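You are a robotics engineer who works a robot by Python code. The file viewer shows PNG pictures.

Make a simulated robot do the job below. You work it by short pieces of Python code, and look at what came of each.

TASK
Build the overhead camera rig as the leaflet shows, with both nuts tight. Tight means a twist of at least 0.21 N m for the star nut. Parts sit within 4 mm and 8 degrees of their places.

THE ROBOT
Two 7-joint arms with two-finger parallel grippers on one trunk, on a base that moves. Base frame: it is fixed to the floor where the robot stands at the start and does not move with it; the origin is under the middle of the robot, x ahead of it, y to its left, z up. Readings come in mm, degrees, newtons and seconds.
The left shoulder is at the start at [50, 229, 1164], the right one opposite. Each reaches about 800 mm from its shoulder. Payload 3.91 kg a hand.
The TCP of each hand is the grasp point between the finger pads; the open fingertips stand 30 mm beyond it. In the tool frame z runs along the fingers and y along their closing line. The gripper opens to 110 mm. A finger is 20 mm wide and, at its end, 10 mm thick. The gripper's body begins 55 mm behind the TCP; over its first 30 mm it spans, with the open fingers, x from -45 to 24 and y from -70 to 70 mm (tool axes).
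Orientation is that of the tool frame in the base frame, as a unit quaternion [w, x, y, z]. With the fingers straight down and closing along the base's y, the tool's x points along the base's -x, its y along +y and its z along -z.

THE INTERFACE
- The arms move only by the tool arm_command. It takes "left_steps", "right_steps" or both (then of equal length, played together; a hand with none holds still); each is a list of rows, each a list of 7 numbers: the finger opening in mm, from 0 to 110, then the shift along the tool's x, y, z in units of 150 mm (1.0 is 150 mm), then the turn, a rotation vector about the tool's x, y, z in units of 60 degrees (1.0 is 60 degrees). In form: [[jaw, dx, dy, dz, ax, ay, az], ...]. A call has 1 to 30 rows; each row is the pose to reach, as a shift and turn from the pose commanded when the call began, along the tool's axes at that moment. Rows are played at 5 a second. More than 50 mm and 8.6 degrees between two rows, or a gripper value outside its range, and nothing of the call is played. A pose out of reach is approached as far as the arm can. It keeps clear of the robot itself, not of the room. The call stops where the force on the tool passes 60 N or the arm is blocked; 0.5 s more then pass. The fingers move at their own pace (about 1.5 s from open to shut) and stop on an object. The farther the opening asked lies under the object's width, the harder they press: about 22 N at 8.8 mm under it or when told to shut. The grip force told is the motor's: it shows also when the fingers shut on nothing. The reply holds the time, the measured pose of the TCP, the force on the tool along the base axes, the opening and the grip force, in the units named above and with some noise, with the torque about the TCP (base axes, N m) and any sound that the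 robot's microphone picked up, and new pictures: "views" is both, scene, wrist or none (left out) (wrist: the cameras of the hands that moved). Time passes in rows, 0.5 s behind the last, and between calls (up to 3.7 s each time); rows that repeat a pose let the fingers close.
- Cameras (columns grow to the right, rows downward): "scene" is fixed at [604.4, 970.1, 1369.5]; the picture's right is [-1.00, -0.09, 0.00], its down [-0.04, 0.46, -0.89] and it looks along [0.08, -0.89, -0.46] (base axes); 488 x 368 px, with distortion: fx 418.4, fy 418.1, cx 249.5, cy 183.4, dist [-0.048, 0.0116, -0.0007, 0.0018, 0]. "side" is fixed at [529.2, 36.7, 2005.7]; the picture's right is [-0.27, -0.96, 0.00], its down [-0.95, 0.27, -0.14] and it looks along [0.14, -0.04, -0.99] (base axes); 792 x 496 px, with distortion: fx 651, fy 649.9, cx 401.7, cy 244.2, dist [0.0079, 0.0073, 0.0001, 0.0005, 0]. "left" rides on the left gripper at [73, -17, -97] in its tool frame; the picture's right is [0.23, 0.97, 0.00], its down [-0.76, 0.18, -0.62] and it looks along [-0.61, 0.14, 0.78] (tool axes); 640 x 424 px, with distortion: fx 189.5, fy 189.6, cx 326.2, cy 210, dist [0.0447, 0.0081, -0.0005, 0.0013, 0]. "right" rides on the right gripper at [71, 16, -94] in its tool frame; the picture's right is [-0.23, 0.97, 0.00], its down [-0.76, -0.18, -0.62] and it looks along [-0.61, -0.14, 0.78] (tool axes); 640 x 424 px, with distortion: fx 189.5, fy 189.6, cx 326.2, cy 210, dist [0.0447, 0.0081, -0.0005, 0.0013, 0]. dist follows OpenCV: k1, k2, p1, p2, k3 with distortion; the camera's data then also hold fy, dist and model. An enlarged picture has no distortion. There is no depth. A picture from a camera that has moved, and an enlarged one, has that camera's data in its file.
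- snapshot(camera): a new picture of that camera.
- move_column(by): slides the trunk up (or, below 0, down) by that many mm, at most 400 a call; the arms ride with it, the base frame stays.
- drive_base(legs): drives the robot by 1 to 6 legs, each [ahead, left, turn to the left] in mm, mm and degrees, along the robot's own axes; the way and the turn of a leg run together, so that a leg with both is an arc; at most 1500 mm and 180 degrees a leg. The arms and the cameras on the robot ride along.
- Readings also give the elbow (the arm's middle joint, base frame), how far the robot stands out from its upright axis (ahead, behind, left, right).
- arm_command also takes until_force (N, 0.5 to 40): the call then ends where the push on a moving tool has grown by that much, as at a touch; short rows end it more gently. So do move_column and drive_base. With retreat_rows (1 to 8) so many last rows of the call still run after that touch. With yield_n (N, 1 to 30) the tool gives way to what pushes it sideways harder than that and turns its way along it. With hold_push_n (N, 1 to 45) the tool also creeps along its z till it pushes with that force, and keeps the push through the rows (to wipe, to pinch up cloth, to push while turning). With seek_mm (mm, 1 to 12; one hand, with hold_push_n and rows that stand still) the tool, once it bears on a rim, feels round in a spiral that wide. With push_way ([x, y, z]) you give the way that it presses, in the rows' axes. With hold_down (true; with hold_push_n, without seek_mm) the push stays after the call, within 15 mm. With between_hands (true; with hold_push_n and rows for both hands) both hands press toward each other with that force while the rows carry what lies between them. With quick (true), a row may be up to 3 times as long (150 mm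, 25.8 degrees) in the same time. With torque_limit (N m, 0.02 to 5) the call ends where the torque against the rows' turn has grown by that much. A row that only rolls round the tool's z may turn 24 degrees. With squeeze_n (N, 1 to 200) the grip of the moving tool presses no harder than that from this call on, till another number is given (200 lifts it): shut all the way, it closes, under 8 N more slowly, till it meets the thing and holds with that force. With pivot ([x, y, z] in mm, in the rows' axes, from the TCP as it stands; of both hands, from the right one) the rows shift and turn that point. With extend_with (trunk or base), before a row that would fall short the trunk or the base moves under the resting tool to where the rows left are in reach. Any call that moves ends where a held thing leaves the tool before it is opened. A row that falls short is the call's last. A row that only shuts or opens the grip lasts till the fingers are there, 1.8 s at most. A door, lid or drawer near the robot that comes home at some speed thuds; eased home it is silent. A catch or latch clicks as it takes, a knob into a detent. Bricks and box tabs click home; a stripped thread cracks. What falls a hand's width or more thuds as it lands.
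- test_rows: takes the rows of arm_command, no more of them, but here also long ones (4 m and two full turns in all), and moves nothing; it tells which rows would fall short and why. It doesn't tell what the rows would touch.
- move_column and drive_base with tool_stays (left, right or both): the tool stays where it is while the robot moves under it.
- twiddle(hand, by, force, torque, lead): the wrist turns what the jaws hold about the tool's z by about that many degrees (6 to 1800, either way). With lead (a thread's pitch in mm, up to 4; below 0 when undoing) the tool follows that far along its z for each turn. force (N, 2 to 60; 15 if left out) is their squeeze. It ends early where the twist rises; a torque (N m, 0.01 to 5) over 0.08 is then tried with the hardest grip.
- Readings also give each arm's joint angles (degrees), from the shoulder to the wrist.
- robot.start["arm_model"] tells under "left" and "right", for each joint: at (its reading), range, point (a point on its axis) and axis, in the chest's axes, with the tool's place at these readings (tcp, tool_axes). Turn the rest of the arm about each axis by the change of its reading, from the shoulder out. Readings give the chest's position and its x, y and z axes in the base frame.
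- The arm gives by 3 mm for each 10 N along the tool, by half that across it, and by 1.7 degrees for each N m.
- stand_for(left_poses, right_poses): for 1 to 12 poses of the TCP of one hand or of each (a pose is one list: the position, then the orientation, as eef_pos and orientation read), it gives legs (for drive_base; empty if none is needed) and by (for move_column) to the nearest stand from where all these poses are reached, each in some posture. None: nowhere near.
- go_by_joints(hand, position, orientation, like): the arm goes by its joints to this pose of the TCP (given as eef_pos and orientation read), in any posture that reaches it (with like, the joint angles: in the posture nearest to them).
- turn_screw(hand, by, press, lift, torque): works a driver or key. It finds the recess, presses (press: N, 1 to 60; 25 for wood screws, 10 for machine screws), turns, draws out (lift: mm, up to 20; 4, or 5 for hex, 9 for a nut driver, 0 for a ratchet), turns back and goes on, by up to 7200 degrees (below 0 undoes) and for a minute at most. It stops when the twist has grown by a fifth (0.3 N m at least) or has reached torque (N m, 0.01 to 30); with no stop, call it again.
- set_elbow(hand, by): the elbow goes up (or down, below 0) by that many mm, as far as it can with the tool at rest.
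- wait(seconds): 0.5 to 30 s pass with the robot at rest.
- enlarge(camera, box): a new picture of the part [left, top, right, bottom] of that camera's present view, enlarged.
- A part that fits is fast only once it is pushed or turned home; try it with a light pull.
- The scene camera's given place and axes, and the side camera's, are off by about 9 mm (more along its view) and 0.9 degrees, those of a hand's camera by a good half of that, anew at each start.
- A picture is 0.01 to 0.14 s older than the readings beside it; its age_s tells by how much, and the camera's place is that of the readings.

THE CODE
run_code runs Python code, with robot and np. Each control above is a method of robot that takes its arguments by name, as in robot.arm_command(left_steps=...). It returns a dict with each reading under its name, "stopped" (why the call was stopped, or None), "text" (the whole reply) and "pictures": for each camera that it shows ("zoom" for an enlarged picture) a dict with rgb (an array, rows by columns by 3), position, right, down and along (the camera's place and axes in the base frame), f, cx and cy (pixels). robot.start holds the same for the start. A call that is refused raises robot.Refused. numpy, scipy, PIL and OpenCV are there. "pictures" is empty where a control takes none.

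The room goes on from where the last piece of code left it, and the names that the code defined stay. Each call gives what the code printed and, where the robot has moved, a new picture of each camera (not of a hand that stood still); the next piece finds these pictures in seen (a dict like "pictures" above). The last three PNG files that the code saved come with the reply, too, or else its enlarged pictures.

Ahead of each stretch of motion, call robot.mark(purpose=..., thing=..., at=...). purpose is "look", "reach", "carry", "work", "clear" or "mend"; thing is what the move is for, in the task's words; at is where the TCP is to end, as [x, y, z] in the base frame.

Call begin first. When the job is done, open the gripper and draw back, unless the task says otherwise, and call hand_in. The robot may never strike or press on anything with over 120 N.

Request:
begin()

```text
The code runs in /workdir/runs/start0.
time_s: 0.0
left_eef_pos: [505.2, 168.3, 1123.3]
left_orientation: [0.0, -0.001, 1.0, 0.0]
left_ft_force: [0.6, -0.5, 0.2]
left_wrist_torque: [0.0, 0.0, 0.0]
left_finger_gap: 110.0
left_finger_force: 0.0
left_joint angles: [108.3, 33.9, -90.3, 83.8, -75.8, 101.3, -128.6]
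left_elbow: [303.4, 384.5, 1248.2]
right_eef_pos: [346.5, -231.5, 1073.6]
right_orientation: [-0.001, 0.0, 1.0, 0.001]
right_ft_force: [-1.0, 0.4, -0.2]
right_wrist_torque: [-0.02, 0.0, 0.01]
right_finger_gap: 109.9
right_finger_force: 0.0
right_joint angles: [76.3, 56.3, -52.8, 126.2, -80.6, 115.2, -110.5]
right_elbow: [231.9, -477.8, 1129.7]
trunk travel left (down, up): [-384.0, 119.0]
robot x, y, heading: [1.4, 1.2, 0.1]
stands out: [551.0, 295.0, 448.0, 548.0]
chest position: [-0.6, 0.0, 1164.1]
chest axes: [[1.0, 0.0, 0.0], [0.0, 1.0, 0.0], [0.0, 0.0, 1.0]]
at 0 s; pictures: scene, right, left, side
```

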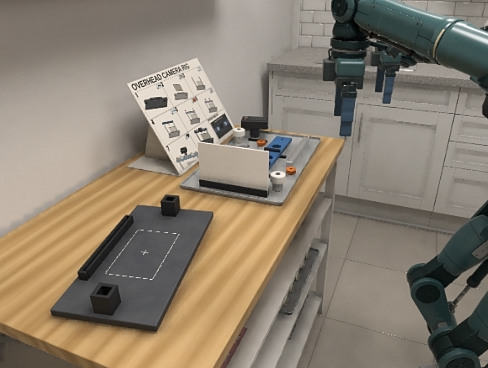

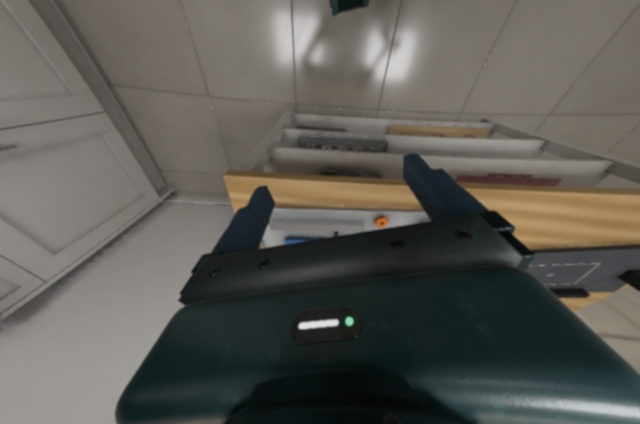

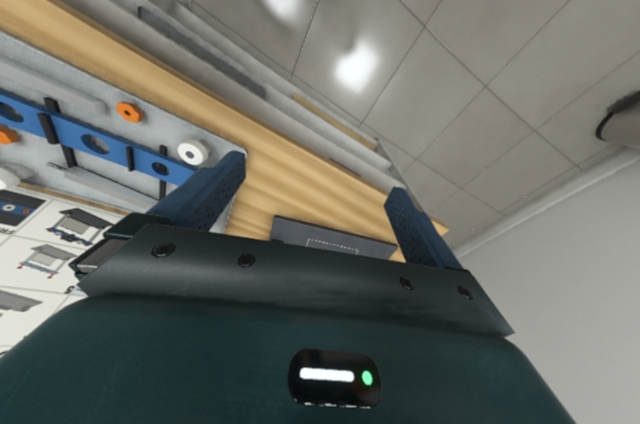

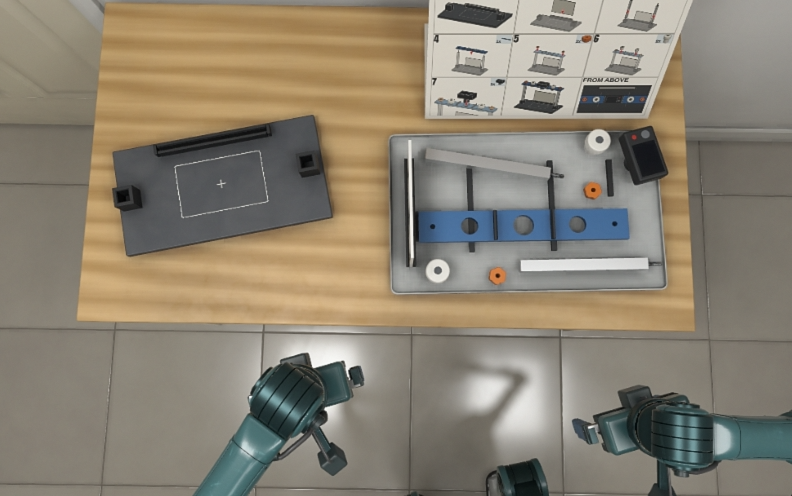

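```python
from PIL import Image
import json
print(robot.start.keys())
print(robot.start['text'] if 'text' in robot.start else '')
print(robot.start['arm_model'])
def save(p,name):
    Image.fromarray(np.asarray(p['rgb']).astype(np.uint8)).save(name)
r=robot.enlarge(camera='scene',box=[120,50,250,180]); save(r['pictures']['zoom'],'z1.png'); print(r['text'])
print({k:(v if k!='rgb' else v.shape) for k,v in r['pictures']['zoom'].items()})
r=robot.enlarge(camera='side',box=[420,0,700,125]); save(r['pictures']['zoom'],'z2.png')
r=robot.enlarge(camera='side',box=[380,115,690,305]); save(r['pictures']['zoom'],'z3.png')
```

```text
dict_keys(['stopped', 'text', 'time_s', 'left_eef_pos', 'left_orientation', 'left_ft_force', 'left_wrist_torque', 'left_finger_gap', 'left_finger_force', 'left_joint angles', 'left_elbow', 'right_eef_pos', 'right_orientation', 'right_ft_force', 'right_wrist_torque', 'right_finger_gap', 'right_finger_force', 'right_joint angles', 'right_elbow', 'trunk travel left (down, up)', 'robot x, y, heading', 'stands out', 'chest position', 'chest axes', 'pictures', 'arm_model'])
time_s: 0.0
left_eef_pos: [505.2, 168.3, 1123.3]
left_orientation: [0.0, -0.001, 1.0, 0.0]
left_ft_force: [0.6, -0.5, 0.2]
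left_wrist_torque: [0.0, 0.0, 0.0]
left_finger_gap: 110.0
left_finger_force: 0.0
left_joint angles: [108.3, 33.9, -90.3, 83.8, -75.8, 101.3, -128.6]
left_elbow: [303.4, 384.5, 1248.2]
right_eef_pos: [346.5, -231.5, 1073.6]
right_orientation: [-0.001, 0.0, 1.0, 0.001]
right_ft_force: [-1.0, 0.4, -0.2]
right_wrist_torque: [-0.02, 0.0, 0.01]
right_finger_gap: 109.9
right_finger_force: 0.0
right_joint angles: [76.3, 56.3, -52.8, 126.2, -80.6, 115.2, -110.5]
right_elbow: [231.9, -477.8, 1129.7]
trunk travel left (down, up): [-384.0, 119.0]
robot x, y, heading: [1.4, 1.2, 0.1]
stands out: [551.0, 295.0, 448.0, 548.0]
chest position: [-0.6, 0.0, 1164.1]
chest axes: [[1.0, 0.0, 0.0], [0.0, 1.0, 0.0], [0.0, 0.0, 1.0]]
{'left': {'at': [108.27, 33.89, -90.3, 83.84, -75.84, 101.32, -128.64], 'range': [[-66.0, 170.0], [-23.0, 147.0], [-147.0, 147.0], [2.0, 144.0], [-164.0, 164.0], [-115.0, 115.0], [-172.0, 172.0]], 'point': [[50.0, 164.6, 0.0], [50.0, 229.0, 0.0], [123.3, 280.9, 24.2], [305.0, 385.3, 84.1], [378.3, 324.6, 107.7], [503.3, 168.5, 147.9], [503.4, 168.5, 92.9]], 'axis': [[0.0, -1.0, 0.0], [-0.3134, 0.0, 0.9496], [-0.7883, -0.5576, -0.2602], [0.3106, 0.0044, -0.9505], [-0.6126, 0.7655, -0.1967], [0.7807, 0.6249, 0.0007], [-0.0008, -0.0002, 1.0]], 'slides': [False, False, False, False, False, False, False], 'tcp': [503.5, 168.5, -42.1], 'tool_axes': [[-1.0, -0.0007, -0.0008], [-0.0007, 1.0, 0.0002], [0.0008, 0.0002, -1.0]]}, 'right': {'at': [76.29, 56.3, -52.78, 126.18, -80.58, 115.16, -110.49], 'range': [[-66.0, 170.0], [-23.0, 147.0], [-147.0, 147.0], [2.0, 144.0], [-164.0, 164.0], [-115.0, 115.0], [-172.0, 172.0]], 'point': [[50.0, -164.6, 0.0], [50.0, -229.0, 0.0], [100.1, -306.4, -12.2], [232.9, -478.1, -32.2], [281.3, -404.9, 11.6], [346.0, -231.9, 98.4], [346.0, -231.9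, 43.4]], 'axis': [[0.0, -1.0, 0.0], [-0.2371, 0.0, -0.9715], [0.5391, -0.8319, -0.1315], [-0.3001, -0.3357, 0.8929], [0.317, 0.8477, 0.4252], [-0.9367, 0.3502, 0.0001], [0.0, 0.0001, -1.0]], 'slides': [False, False, False, False, False, False, False], 'tcp': [345.9, -231.9, -91.6], 'tool_axes': [[-1.0, 0.0002, 0.0], [0.0002, 1.0, 0.0001], [0.0, 0.0001, -1.0]]}}
2.83 times; it has an f, cx and cy of its own
{'position': array([ 604.4,  970.1, 1369.5]), 'right': array([-0.9955, -0.0946,  0.    ]), 'down': array([-0.0433,  0.4559, -0.889 ]), 'along': array([ 0.0841, -0.885 , -0.458 ]), 'f': 1186.0, 'cx': 428.8, 'cy': 381.9, 'age_s': 0.093, 'rgb': (372, 488, 3)}
at 0 s; pictures: z1.png, z2.png, z3.png
```

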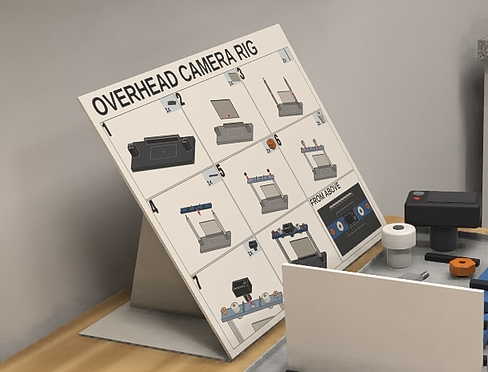

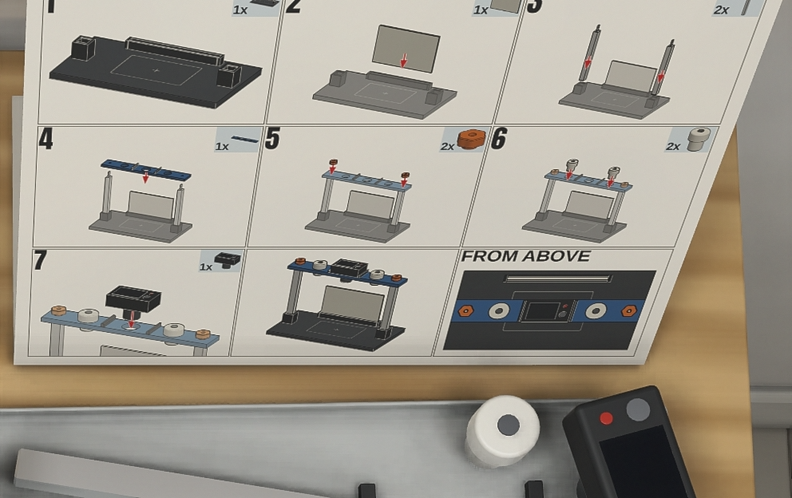

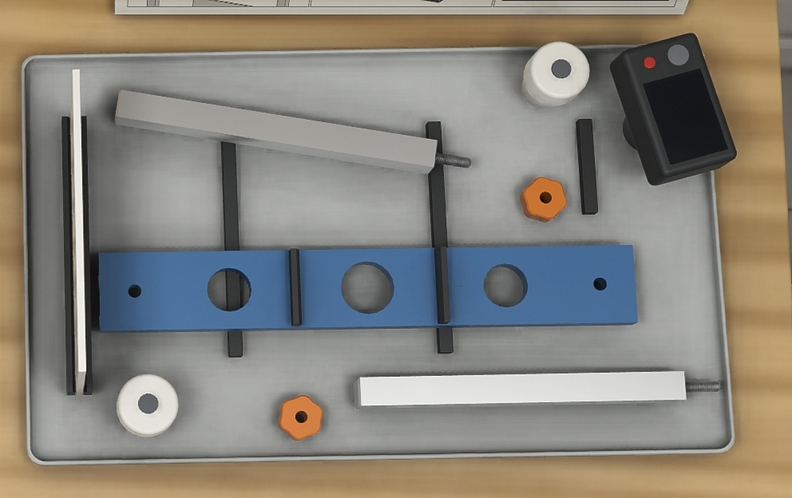

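```python
r=robot.enlarge(camera='side',box=[570,65,670,125]); save(r['pictures']['zoom'],'z1.png'); print(r['text'])
r=robot.enlarge(camera='side',box=[425,65,575,125]); save(r['pictures']['zoom'],'z2.png')
r=robot.enlarge(camera='side',box=[500,0,680,80]); save(r['pictures']['zoom'],'z3.png')
```

```text
7.95 times; it has an f, cx and cy of its own
at 0 s; pictures: z1.png, z2.png, z3.png
```

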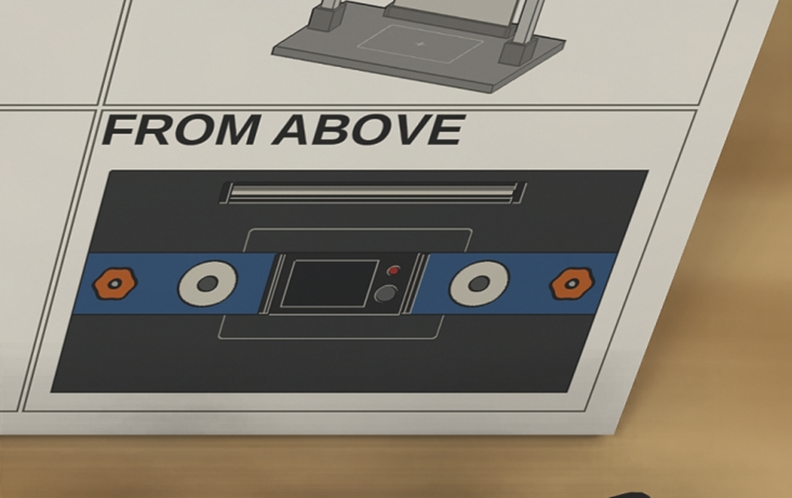

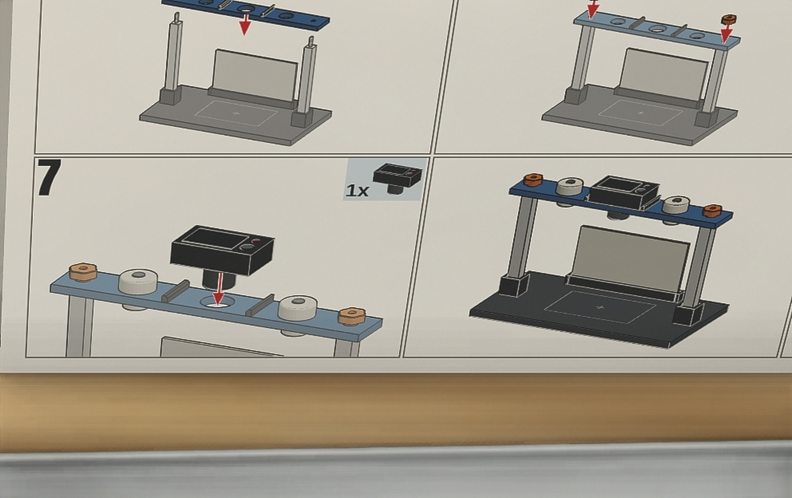

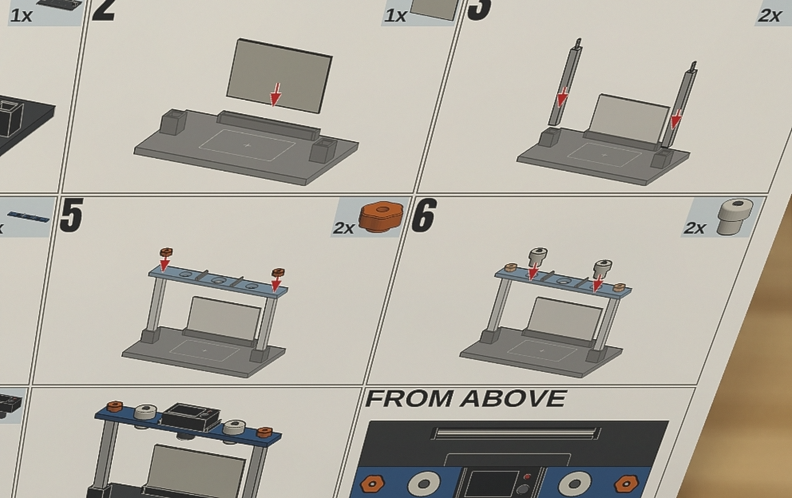

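```python
r=robot.enlarge(camera='scene',box=[175,105,325,215]); save(r['pictures']['zoom'],'z1.png'); print(r['text'])
r=robot.enlarge(camera='scene',box=[40,180,230,335]); save(r['pictures']['zoom'],'z2.png')
r=robot.enlarge(camera='side',box=[100,105,345,265]); save(r['pictures']['zoom'],'z3.png')
```

```text
3.24 times; it has an f, cx and cy of its own
at 0 s; pictures: z1.png, z2.png, z3.png
```

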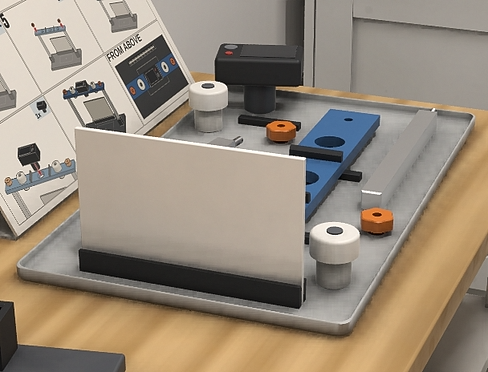

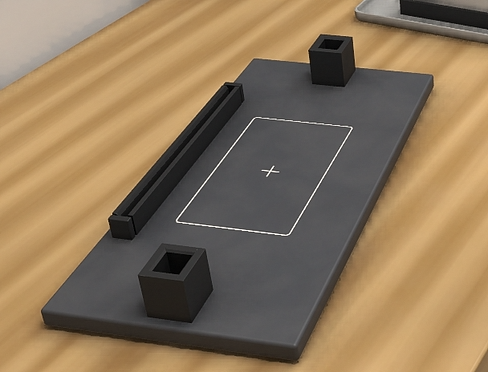

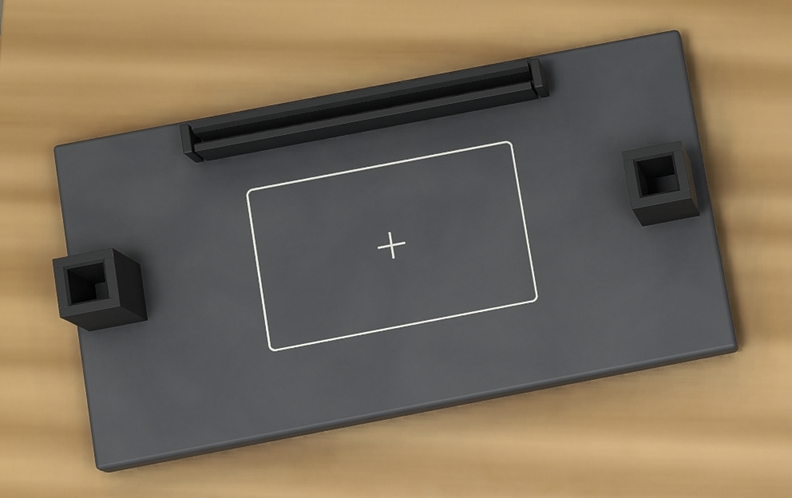

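```python
import cv2
from scipy.spatial.transform import Rotation as Rot
from scipy.optimize import least_squares
np.set_printoptions(precision=2,suppress=True,linewidth=160)
for k,p in robot.start['pictures'].items():
    print(k,{a:(b if a!='rgb' else b.shape) for a,b in p.items()})
Z={}
def zoom(cam,box,name,up=1):
    r=robot.enlarge(camera=cam,box=[int(b) for b in box]); p=r['pictures']['zoom']; Z[name]=p
    im=Image.fromarray(np.asarray(p['rgb']).astype(np.uint8))
    if up!=1: im=im.resize((int(im.width*up),int(im.height*up)),Image.BICUBIC)
    p['up']=up
    im.save(name+'.png'); return p
def ray(p,u,v):
    up=p.get('up',1)
    u=(u+0.5)/up-0.5; v=(v+0.5)/up-0.5
    fx=p['f']; fy=p.get('fy',fx)
    if p.get('dist') is not None:
        K=np.array([[fx,0,p['cx']],[0,fy,p['cy']],[0,0,1.]])
        x,y=cv2.undistortPointsIter(np.array([[[u,v]]],float),K,np.array(p['dist'],float),None,None,(3,100,1e-9))[0,0]
    else: x=(u-p['cx'])/fx; y=(v-p['cy'])/fy
    d=x*np.array(p['right'])+y*np.array(p['down'])+np.array(p['along'])
    return np.array(p['position'],float),d/np.linalg.norm(d)
def onz(p,u,v,z):
    o,d=ray(p,u,v); return o+d*(z-o[2])/d[2]
def tri(*rays):
    A=np.zeros((3,3));b=np.zeros(3)
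    for o,d in rays:
        M=np.eye(3)-np.outer(d,d);A+=M;b+=M@o
    X=np.linalg.solve(A,b)
    return X,[round(float(np.linalg.norm(np.cross(X-o,d))),1) for o,d in rays]
zoom('side',[100,140,232,262],'sA'); zoom('side',[220,105,352,225],'sB'); zoom('scene',[45,245,165,335],'cA',2)
```

```text
scene {'position': array([ 604.4,  970.1, 1369.5]), 'right': array([-1.  , -0.09,  0.  ]), 'down': array([-0.04,  0.46, -0.89]), 'along': array([ 0.08, -0.89, -0.46]), 'f': 418.4, 'cx': 249.5, 'cy': 183.4, 'fy': 418.1, 'dist': array([-0.05,  0.01, -0.  ,  0.  ,  0.  ]), 'model': 'radial', 'age_s': 0.093, 'rgb': (368, 488, 3)}
right {'position': array([ 276.2, -215. , 1168.8]), 'right': array([0.23, 0.97, 0.  ]), 'down': array([ 0.76, -0.18,  0.62]), 'along': array([ 0.61, -0.14, -0.78]), 'f': 189.5, 'cx': 326.2, 'cy': 210.0, 'fy': 189.6, 'dist': array([ 0.04,  0.01, -0.  ,  0.  ,  0.  ]), 'model': 'radial', 'age_s': 0.03, 'rgb': (424, 640, 3)}
left {'position': array([ 428.4,  151.7, 1218.4]), 'right': array([-0.23,  0.97, -0.  ]), 'down': array([0.76, 0.18, 0.62]), 'along': array([ 0.61,  0.14, -0.78]), 'f': 189.5, 'cx': 326.2, 'cy': 210.0, 'fy': 189.6, 'dist': array([ 0.04,  0.01, -0.  ,  0.  ,  0.  ]), 'model': 'radial', 'age_s': 0.021, 'rgb': (424, 640, 3)}
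side {'position': array([ 529.2,   36.7, 2005.7]), 'right': array([-0.27, -0.96,  0.  ]), 'down': array([-0.95,  0.27, -0.14]), 'along': array([ 0.14, -0.04, -0.99]), 'f': 651.0, 'cx': 401.7, 'cy': 244.2, 'fy': 649.9, 'dist': array([0.01, 0.01, 0.  , 0.  , 0.  ]), 'model': 'radial', 'age_s': 0.054, 'rgb': (496, 792, 3)}
at 0 s; pictures: sA.png, sB.png, cA.png
```

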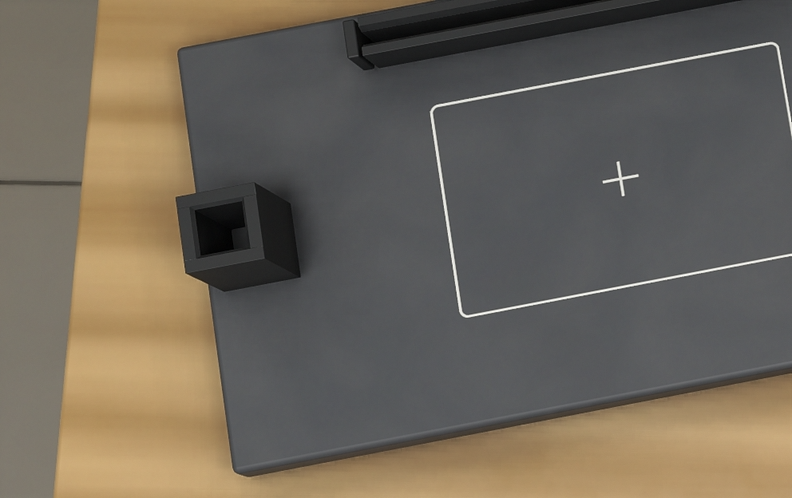

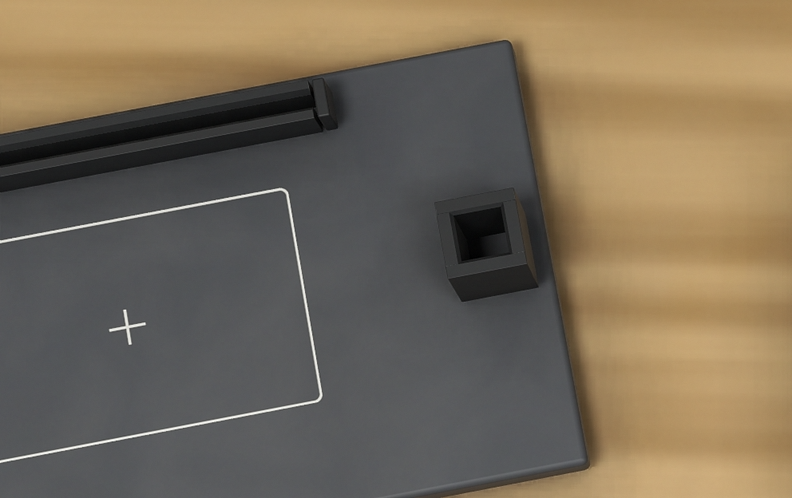

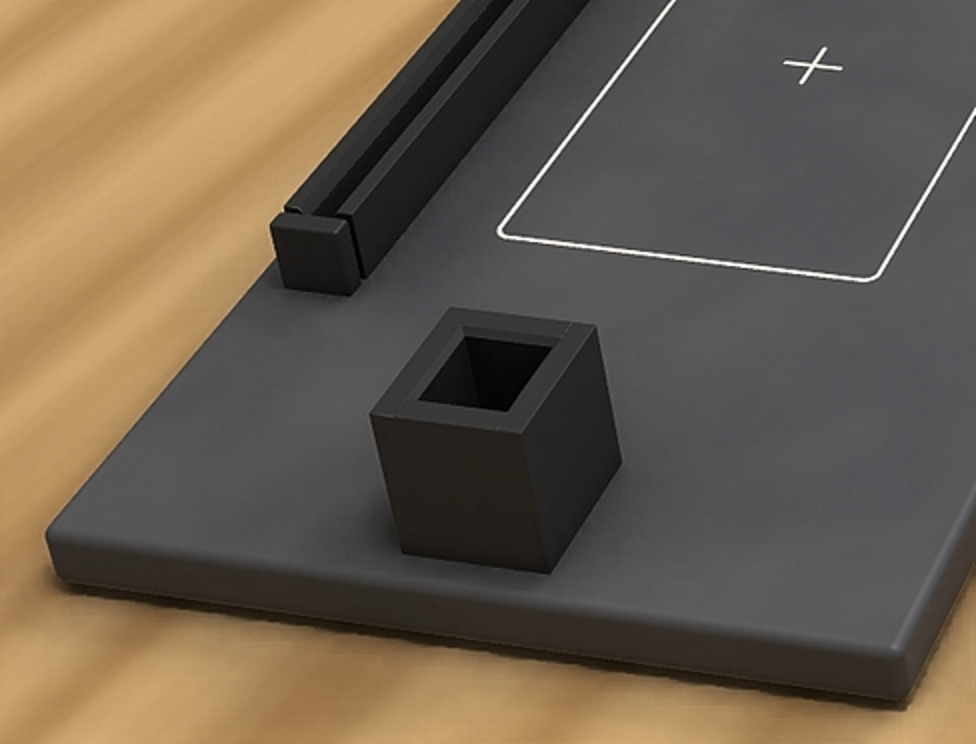

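```python
zoom('scene',[110,185,220,268],'cB',2); zoom('scene',[220,135,305,210],'cC',2); zoom('scene',[225,105,325,180],'cD',2)
```

```text
at 0 s; pictures: cB.png, cC.png, cD.png
```

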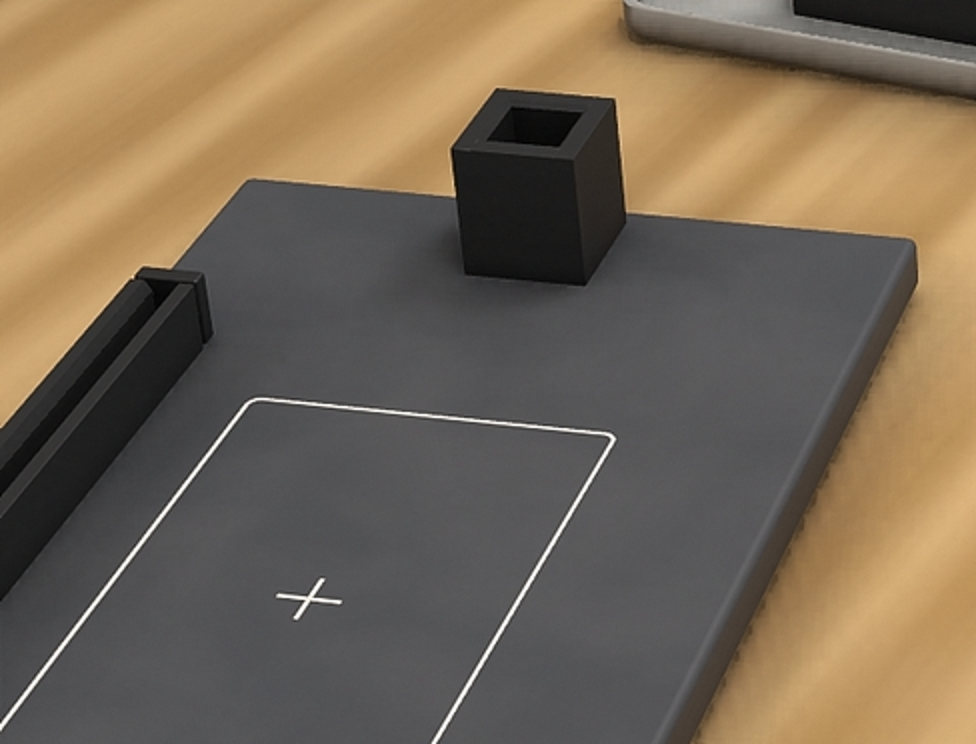

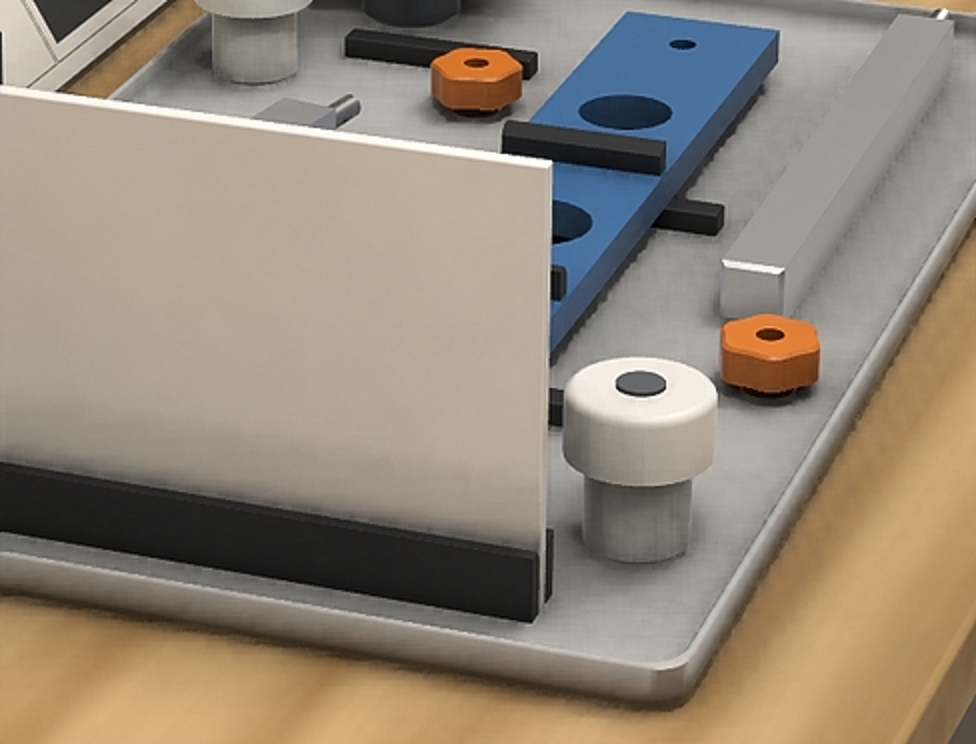

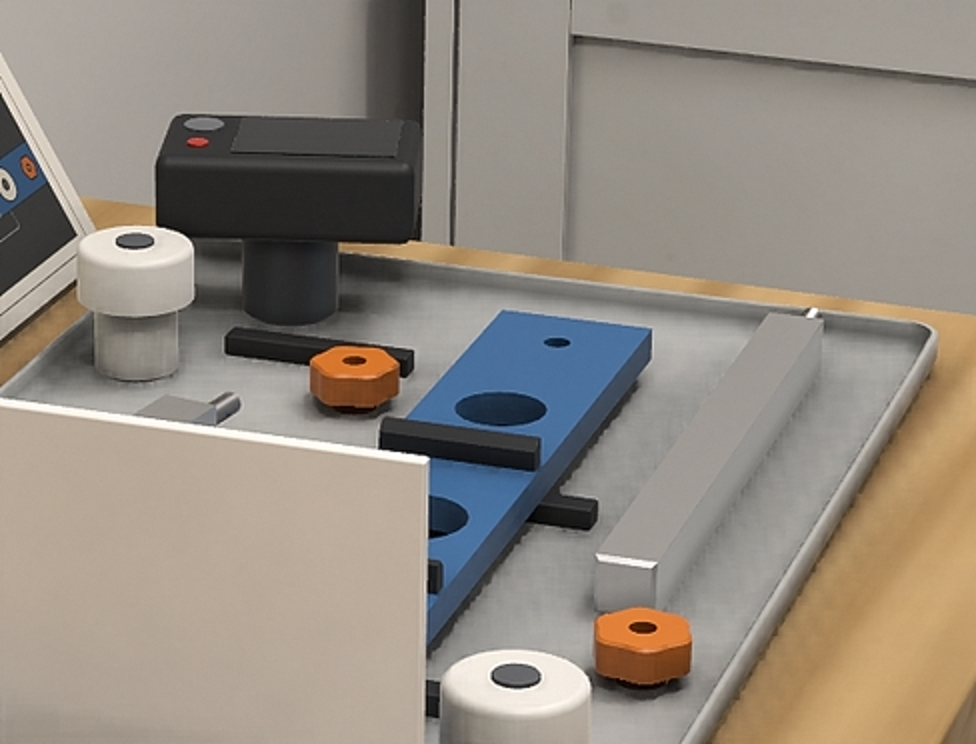

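```python
zoom('side',[385,125,535,220],'sC',1.25); zoom('side',[385,203,535,298],'sD',1.25); zoom('side',[530,115,680,210],'sE',1.25)
```

```text
at 0 s; pictures: sC.png, sD.png, sE.png
```

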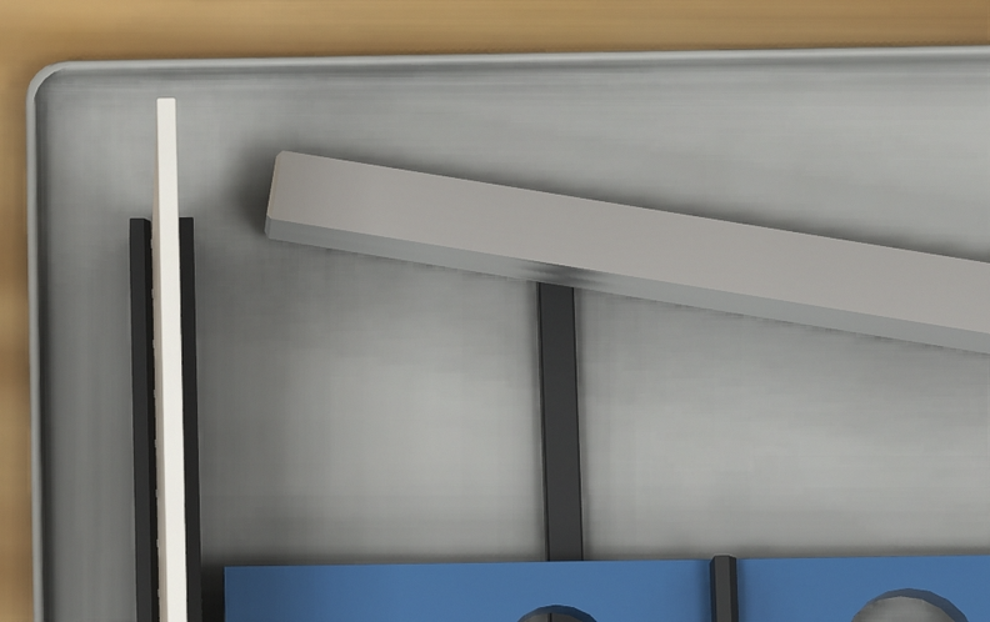

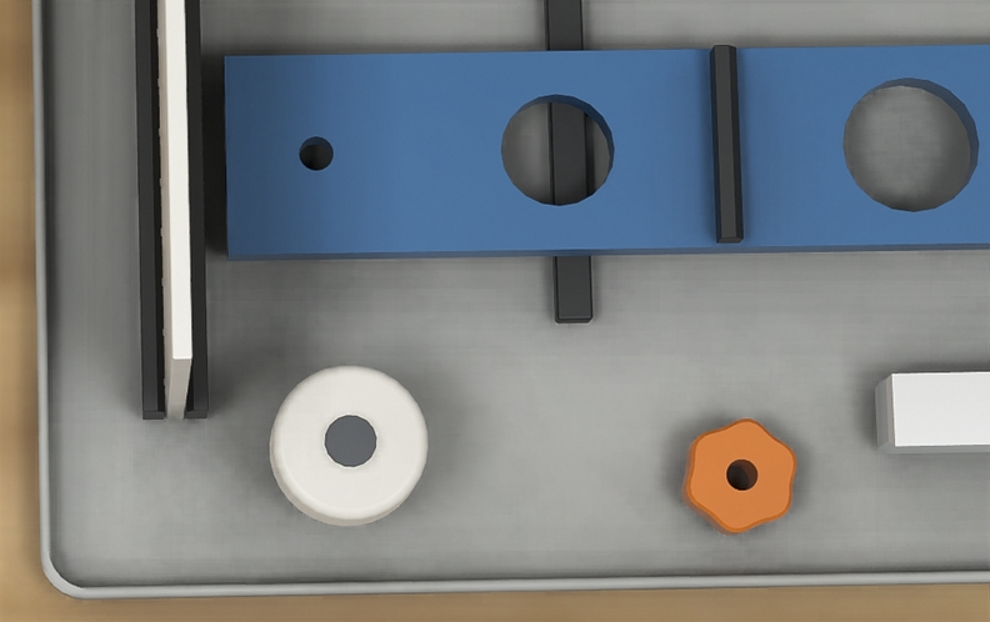

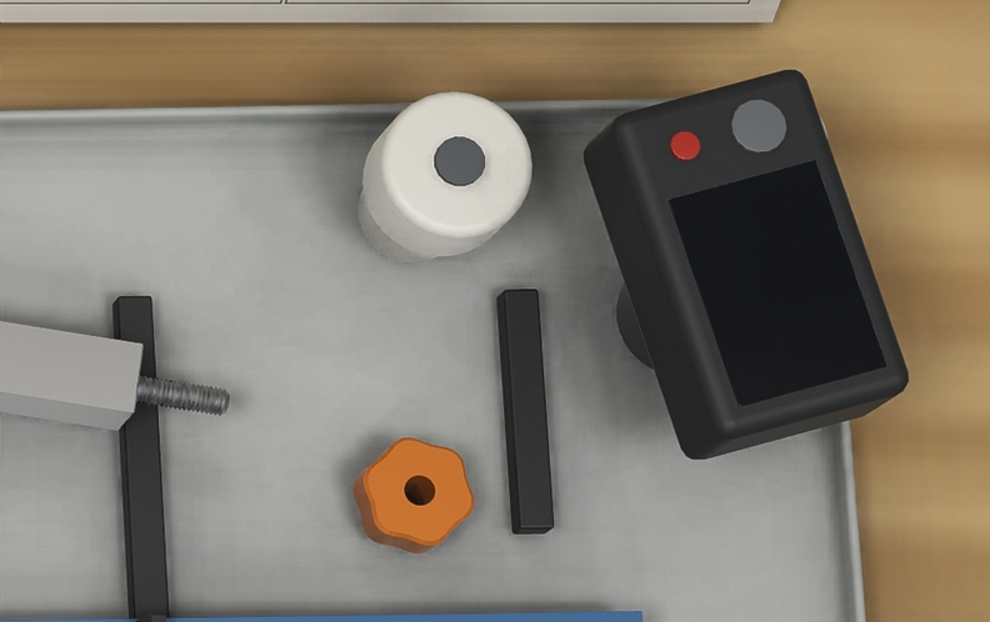

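```python
zoom('side',[515,198,675,298],'sF',1.25); zoom('left',[0,70,230,225],'lA',1.5); zoom('scene',[175,130,265,200],'cE',2)
```

```text
at 0 s; pictures: sF.png, lA.png, cE.png
```

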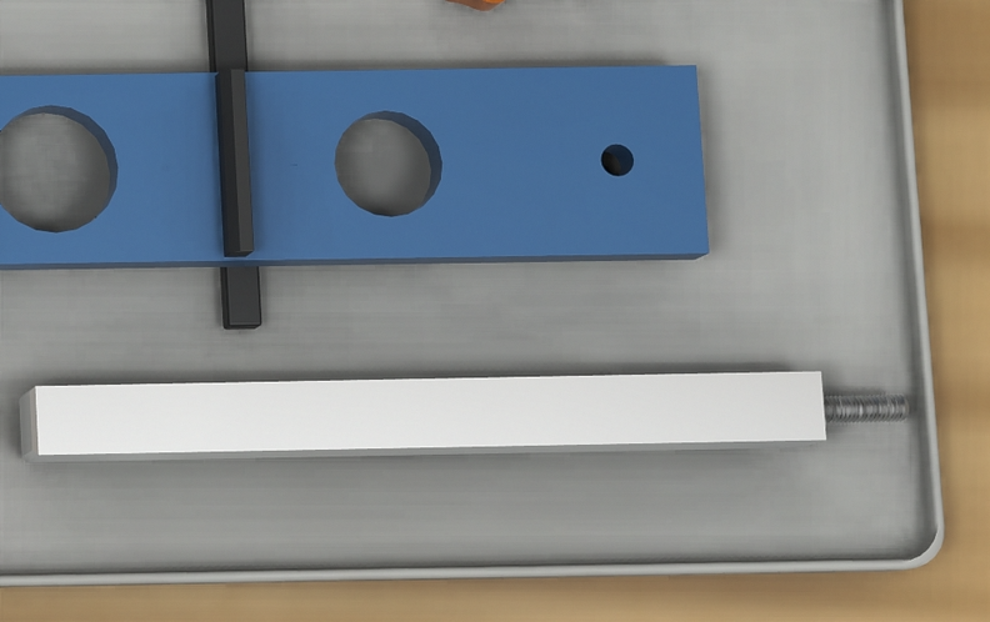

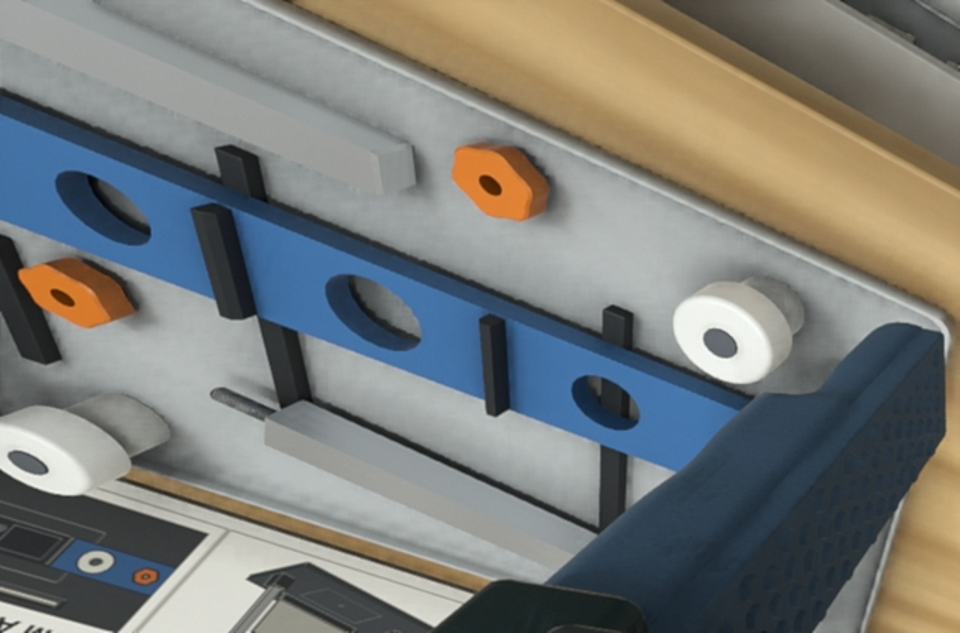

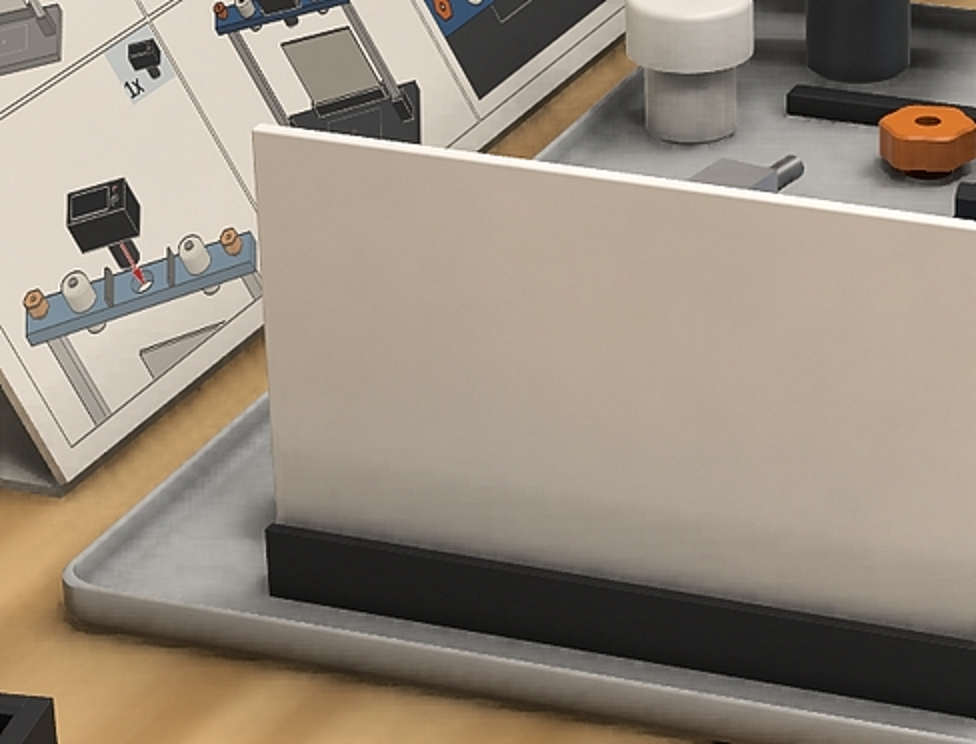

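```python
OBS={
'cross':[('sA',620.7,178.7),('sB',127.5,327),('cA',813,65.5),('cB',309,599)],
'sockL_fl':[('sA',176.5,197),('cA',370,415)],   # far(x+) left(y+)
'sockL_fr':[('sA',255,182.5),('cA',450,306)],
'sockL_nr':[('sA',264,259),('cA',597,324)],
'sockL_nl':[('sA',185.5,274),('cA',524,433)],
'sockL_nr_b':[('sA',300,276),('cA',622,462)],
'sockL_nl_b':[('sA',223,290.5),('cA',551,573)],
'sockR_fl':[('sB',435.5,202),('cB',451,148)],
'sockR_fr':[('sB',514,188),('cB',496,88)],
'sockR_nr':[('sB',527,264),('cB',615,98)],
'sockR_nl':[('sB',447.5,278),('cB',573,159)],
'sockR_nl_b':[('sB',462,301),('cB',586,285)],
'sockR_nr_b':[('sB',538,287),('cB',626,223)],
'lamp1':[('sD',350.5,440.5),('cC',641,383),('cD',516,675.5),('lA',720.5,343)],
'lamp2':[('sE',459.5,160.5),('cD',135,240.5),('lA',28,463)],
'nut1':[('sD',742,475),('cC',770,334.5),('cD',643,627.5),('lA',490,185)],
'nut2':[('sE',419.5,490),('cC',477,63),('cD',355,360.5),('lA',62.5,298),('cE',928,121)],
'brR':[('sF',617,160),('cC',683,44.5),('cD',557,342.5)],
'brR2':[('sF',388,163.5),('cC',625.5,112),('cD',501,408.5),('lA',103,207.5)],
'brC':[('sD',911,144.5),('sF',54,168.5),('lA',373.5,312)],
'brL2':[('sD',557.5,150),('lA',605,402.5)],
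'br_fr':[('sF',696,65.5),('cC',628,12),('cD',502,311)],
'br_nr':[('sF',708.5,253),('cC',779,31),('cD',652,328)],
'red':[('sE',685,145),('cD',198,141.5)],
'grey':[('sE',759.5,125.5),('cD',204,123.5)],
'card_n':[('sD',173.5,358.5),('cC',549,168),('cD',426,464)],
'card_f':[('sC',157.5,98.5),('cE',253,131)],
'p1_nr':[('sF',826,440),('cD',824,319)],
'p1_fr':[('sF',821,371.5),('cD',769,313)],
'p1_nl':[('sF',38,454.5),('sD',895,446),('cC',784,268),('cD',657,562)],
'p1_fl':[('sF',35.5,386),('sD',892.5,373.5),('cC',722.5,260),('cD',595,553.5)],
'p2_fr':[('sE',142.5,343),('cE',722,159)],
}
for k,o in OBS.items():
    X,e=tri(*[ray(Z[n],u,v) for n,u,v in o]); print(k,X,e)
```

```text
cross [891.71 279.99 837.47] [1.1, 1.0, 1.0, 1.1]
sockL_fl [924.53 460.16 876.69] [1.8, 1.8]
sockL_fr [921.51 425.69 877.26] [1.9, 1.9]
sockL_nr [886.75 428.83 877.77] [1.6, 1.6]
sockL_nl [889.49 463.07 877.49] [1.5, 1.5]
sockL_nr_b [887.22 428.8  837.6 ] [1.3, 1.3]
sockL_nl_b [889.94 463.34 837.88] [1.3, 1.3]
sockR_fl [896.82 130.93 877.  ] [0.5, 0.5]
sockR_fr [893.81  96.77 876.99] [0.5, 0.5]
sockR_nr [859.38  99.81 877.33] [0.4, 0.4]
sockR_nl [862.46 134.21 877.38] [0.2, 0.2]
sockR_nl_b [862.27 134.05 837.52] [0.2, 0.2]
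sockR_nr_b [859.49  99.97 837.15] [0.2, 0.2]
lamp1 [625.43 -58.08 872.76] [2.1, 1.4, 1.5, 3.5]
lamp2 [ 772.96 -403.88  872.98] [3.5, 2.4, 4.5]
nut1 [ 589.66 -161.03  840.95] [2.0, 1.7, 1.7, 3.5]
nut2 [ 692.14 -375.56  839.84] [3.4, 1.4, 1.3, 4.4, 1.4]
brR [ 621.86 -390.42  842.44] [2.7, 1.4, 1.3]
brR2 [ 638.93 -327.    843.46] [3.0, 1.6, 1.5, 3.6]
brC [ 664.42 -230.64  849.1 ] [1.6, 1.5, 3.1]
brL2 [ 688.43 -136.77  850.99] [2.4, 2.4]
br_fr [ 642.36 -421.84  841.8 ] [2.7, 1.6, 1.1]
br_nr [ 588.5  -407.42  842.37] [2.7, 1.4, 1.4]
red [ 757.17 -454.49  891.48] [2.0, 2.0]
grey [ 757.05 -475.71  891.36] [1.9, 1.9]
card_n [649.75 -12.9  953.64] [1.5, 0.7, 0.8]
card_f [843.13 -63.06 952.89] [0.5, 0.5]
p1_nr [ 527.8  -422.68  842.5 ] [2.3, 2.3]
p1_fr [ 547.24 -427.87  842.14] [2.2, 2.2]
p1_nl [ 586.02 -201.9   843.34] [1.5, 1.4, 1.4, 1.5]
p1_fl [ 605.27 -207.2   842.97] [1.5, 1.5, 1.7, 1.3]
p2_fr [ 752.77 -308.95  850.05] [1.5, 1.5]
at 0 s; pictures: none, as the robot has not moved
```

```python
S=robot.start['pictures']
for uv in [(78,320),(695,331),(106,3)]:
    print(onz(S['side'],*uv,823))
print('wheel',onz(S['side'],520,462,80), onz(S['scene'],405,275,700))
print('leaflet',onz(S['side'],425,119,823),onz(S['side'],648,117,823))
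zoom('scene',[310,50,420,145],'cF',2); zoom('side',[230,335,380,490],'sG',1.25); zoom('scene',[290,150,488,368],'cG',2)
```

```text
[719.27 589.17 823.  ]
[ 400.9 -474.4  823. ]
[1304.19  413.77  823.  ]
wheel [ 104.14 -193.77   80.  ] [299.57 131.47 700.  ]
leaflet [ 913.53 -116.7   823.  ] [ 803.51 -522.44  823.  ]
at 0 s; pictures: cF.png, sG.png, cG.png
```

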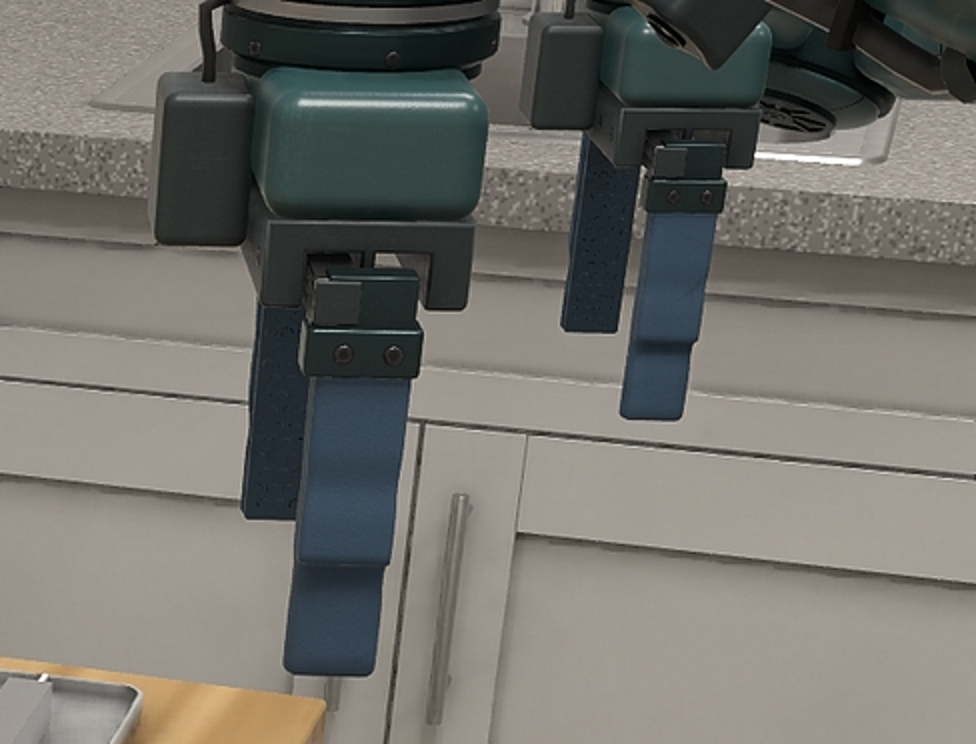

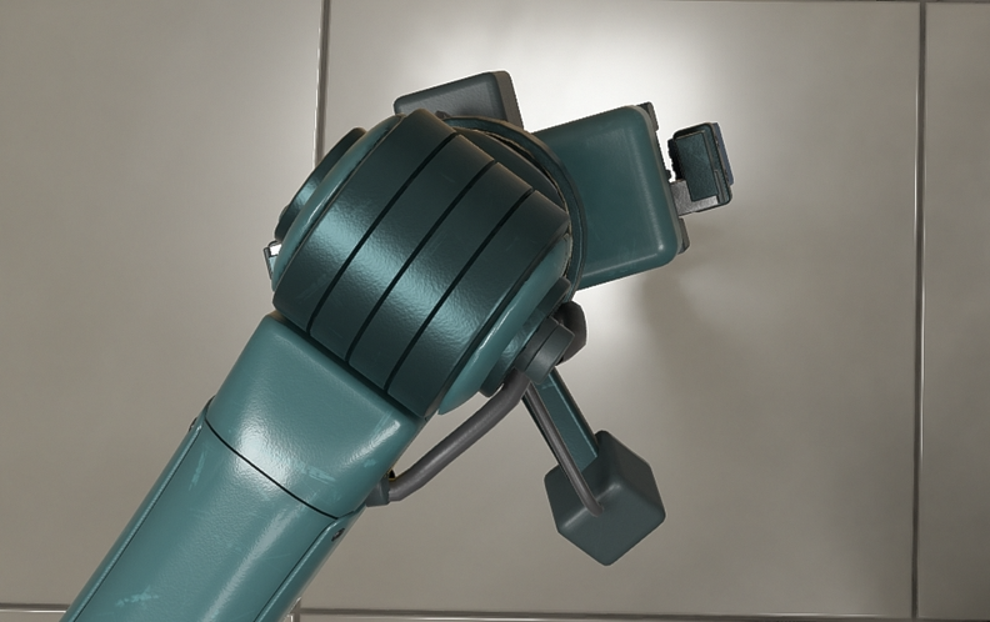

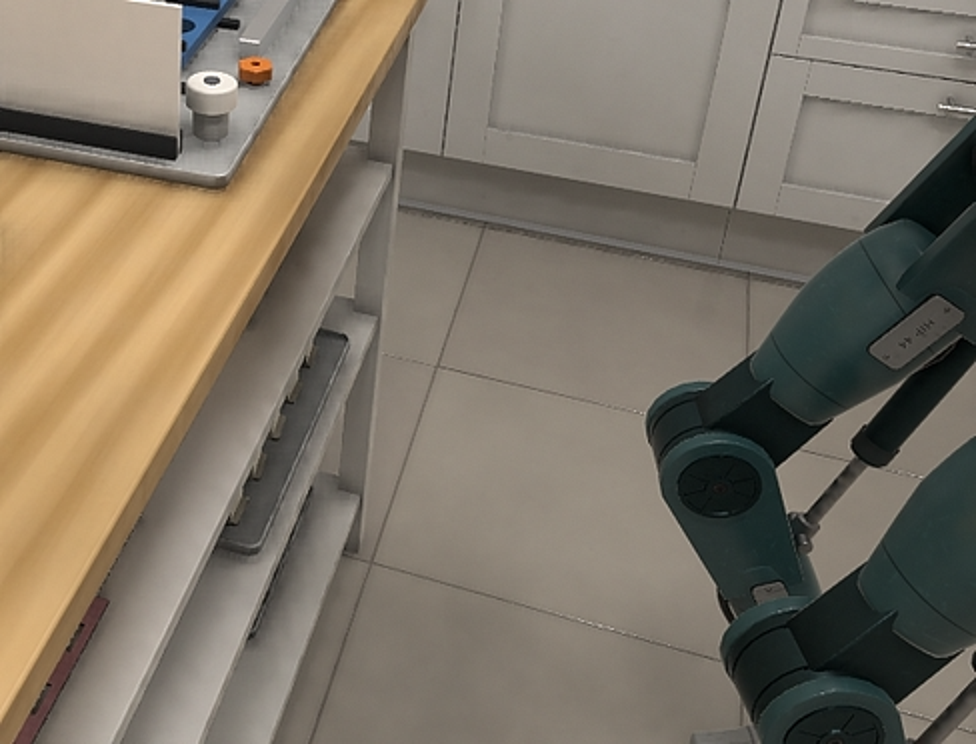

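```python
print('knee',tri(ray(S['side'],518,463),ray(Z['cG'],648,425)))
print('tablecorner',tri(ray(S['side'],695,331),ray(Z['cF'],326,700)))
def q2R(q): return Rot.from_quat([q[1],q[2],q[3],q[0]]).as_matrix()
def R2q(R):
    q=Rot.from_matrix(R).as_quat(); return [float(q[3]),float(q[0]),float(q[1]),float(q[2])]
def proj(p,X):
    X=np.atleast_2d(np.asarray(X,float))-np.array(p['position'])
    c=np.stack([X@np.array(p['right']),X@np.array(p['down']),X@np.array(p['along'])],1)
    fx=p['f'];fy=p.get('fy',fx)
    K=np.array([[fx,0,p['cx']],[0,fy,p['cy']],[0,0,1.]])
    d=np.array(p['dist'],float) if p.get('dist') is not None else np.zeros(5)
    uv=cv2.projectPoints(c,np.zeros(3),np.zeros(3),K,d)[0][:,0]
    return (uv+0.5)*p.get('up',1)-0.5
st=robot.start
for h in ['left','right']:
    R=q2R(st[h+'_orientation']);P=np.array(st[h+'_eef_pos'])
    for t in [(-10,65,30),(10,65,30),(-10,-55,30),(10,-55,30)]:
        print(h,t,proj(Z['cF'],P+R@np.array(t)))
AM=st['arm_model']
def fk(h,q):
    m=AM[h];R=np.eye(3);t=np.zeros(3);pts=[]
    for i in range(7):
        a=np.array(m['axis'][i]);a=a/np.linalg.norm(a);p=np.array(m['point'][i])
        pts.append(R@p+t)
        Ri=Rot.from_rotvec(a*np.radians(q[i]-m['at'][i])).as_matrix()
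        t=R@(p-Ri@p)+t;R=R@Ri
    return R@np.array(m['tcp'])+t,R@np.array(m['tool_axes']).T,pts
print(fk('left',[0]*7)); print(fk('right',[0]*7))
import inspect
print([m for m in dir(robot) if not m.startswith('_')])
zoom('right',[200,130,520,300],'rA',1.5); zoom('left',[220,170,470,280],'lB',1.5); zoom('side',[555,375,740,496],'sH',1.25)
```

```text
knee (array([ 192.43, -141.1 ,  479.82]), [0.9, 0.9])
tablecorner (array([ 397.81, -476.19,  818.27]), [2.6, 2.6])
left (-10, 65, 30) [[254.57 679.56]]
left (10, 65, 30) [[339.74 682.35]]
left (-10, -55, 30) [[214.96 521.69]]
left (10, -55, 30) [[289.72 523.84]]
right (-10, 65, 30) [[599.81 421.21]]
right (10, 65, 30) [[658.21 422.65]]
right (-10, -55, 30) [[542.79 332.32]]
right (10, -55, 30) [[596.1  333.51]]
(array([  49.99,  228.88, -800.04]), array([[-1.,  0.,  0.],
       [ 0.,  1.,  0.],
       [-0.,  0., -1.]]), [array([ 50. , 164.6,   0. ]), array([ 50., 229.,   0.]), array([ 50.  , 229.04, -93.02]), array([  70.  ,  229.07, -310.05]), array([  50.11,  229.  , -406.06]), array([  50.03,  228.94, -610.04]), array([  49.99,  228.91, -665.04])])
(array([  49.9 , -228.86, -800.17]), array([[-1.,  0., -0.],
       [ 0.,  1.,  0.],
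       [ 0.,  0., -1.]]), [array([  50. , -164.6,    0. ]), array([  50., -229.,    0.]), array([  50.02, -229.05,  -93.  ]), array([  70.03, -228.94, -310.07]), array([  50.06, -228.94, -406.09]), array([  50.02, -228.89, -610.17]), array([  50.02, -228.88, -665.17])])
['Refused', 'start']
at 0 s; pictures: rA.png, lB.png, sH.png
```

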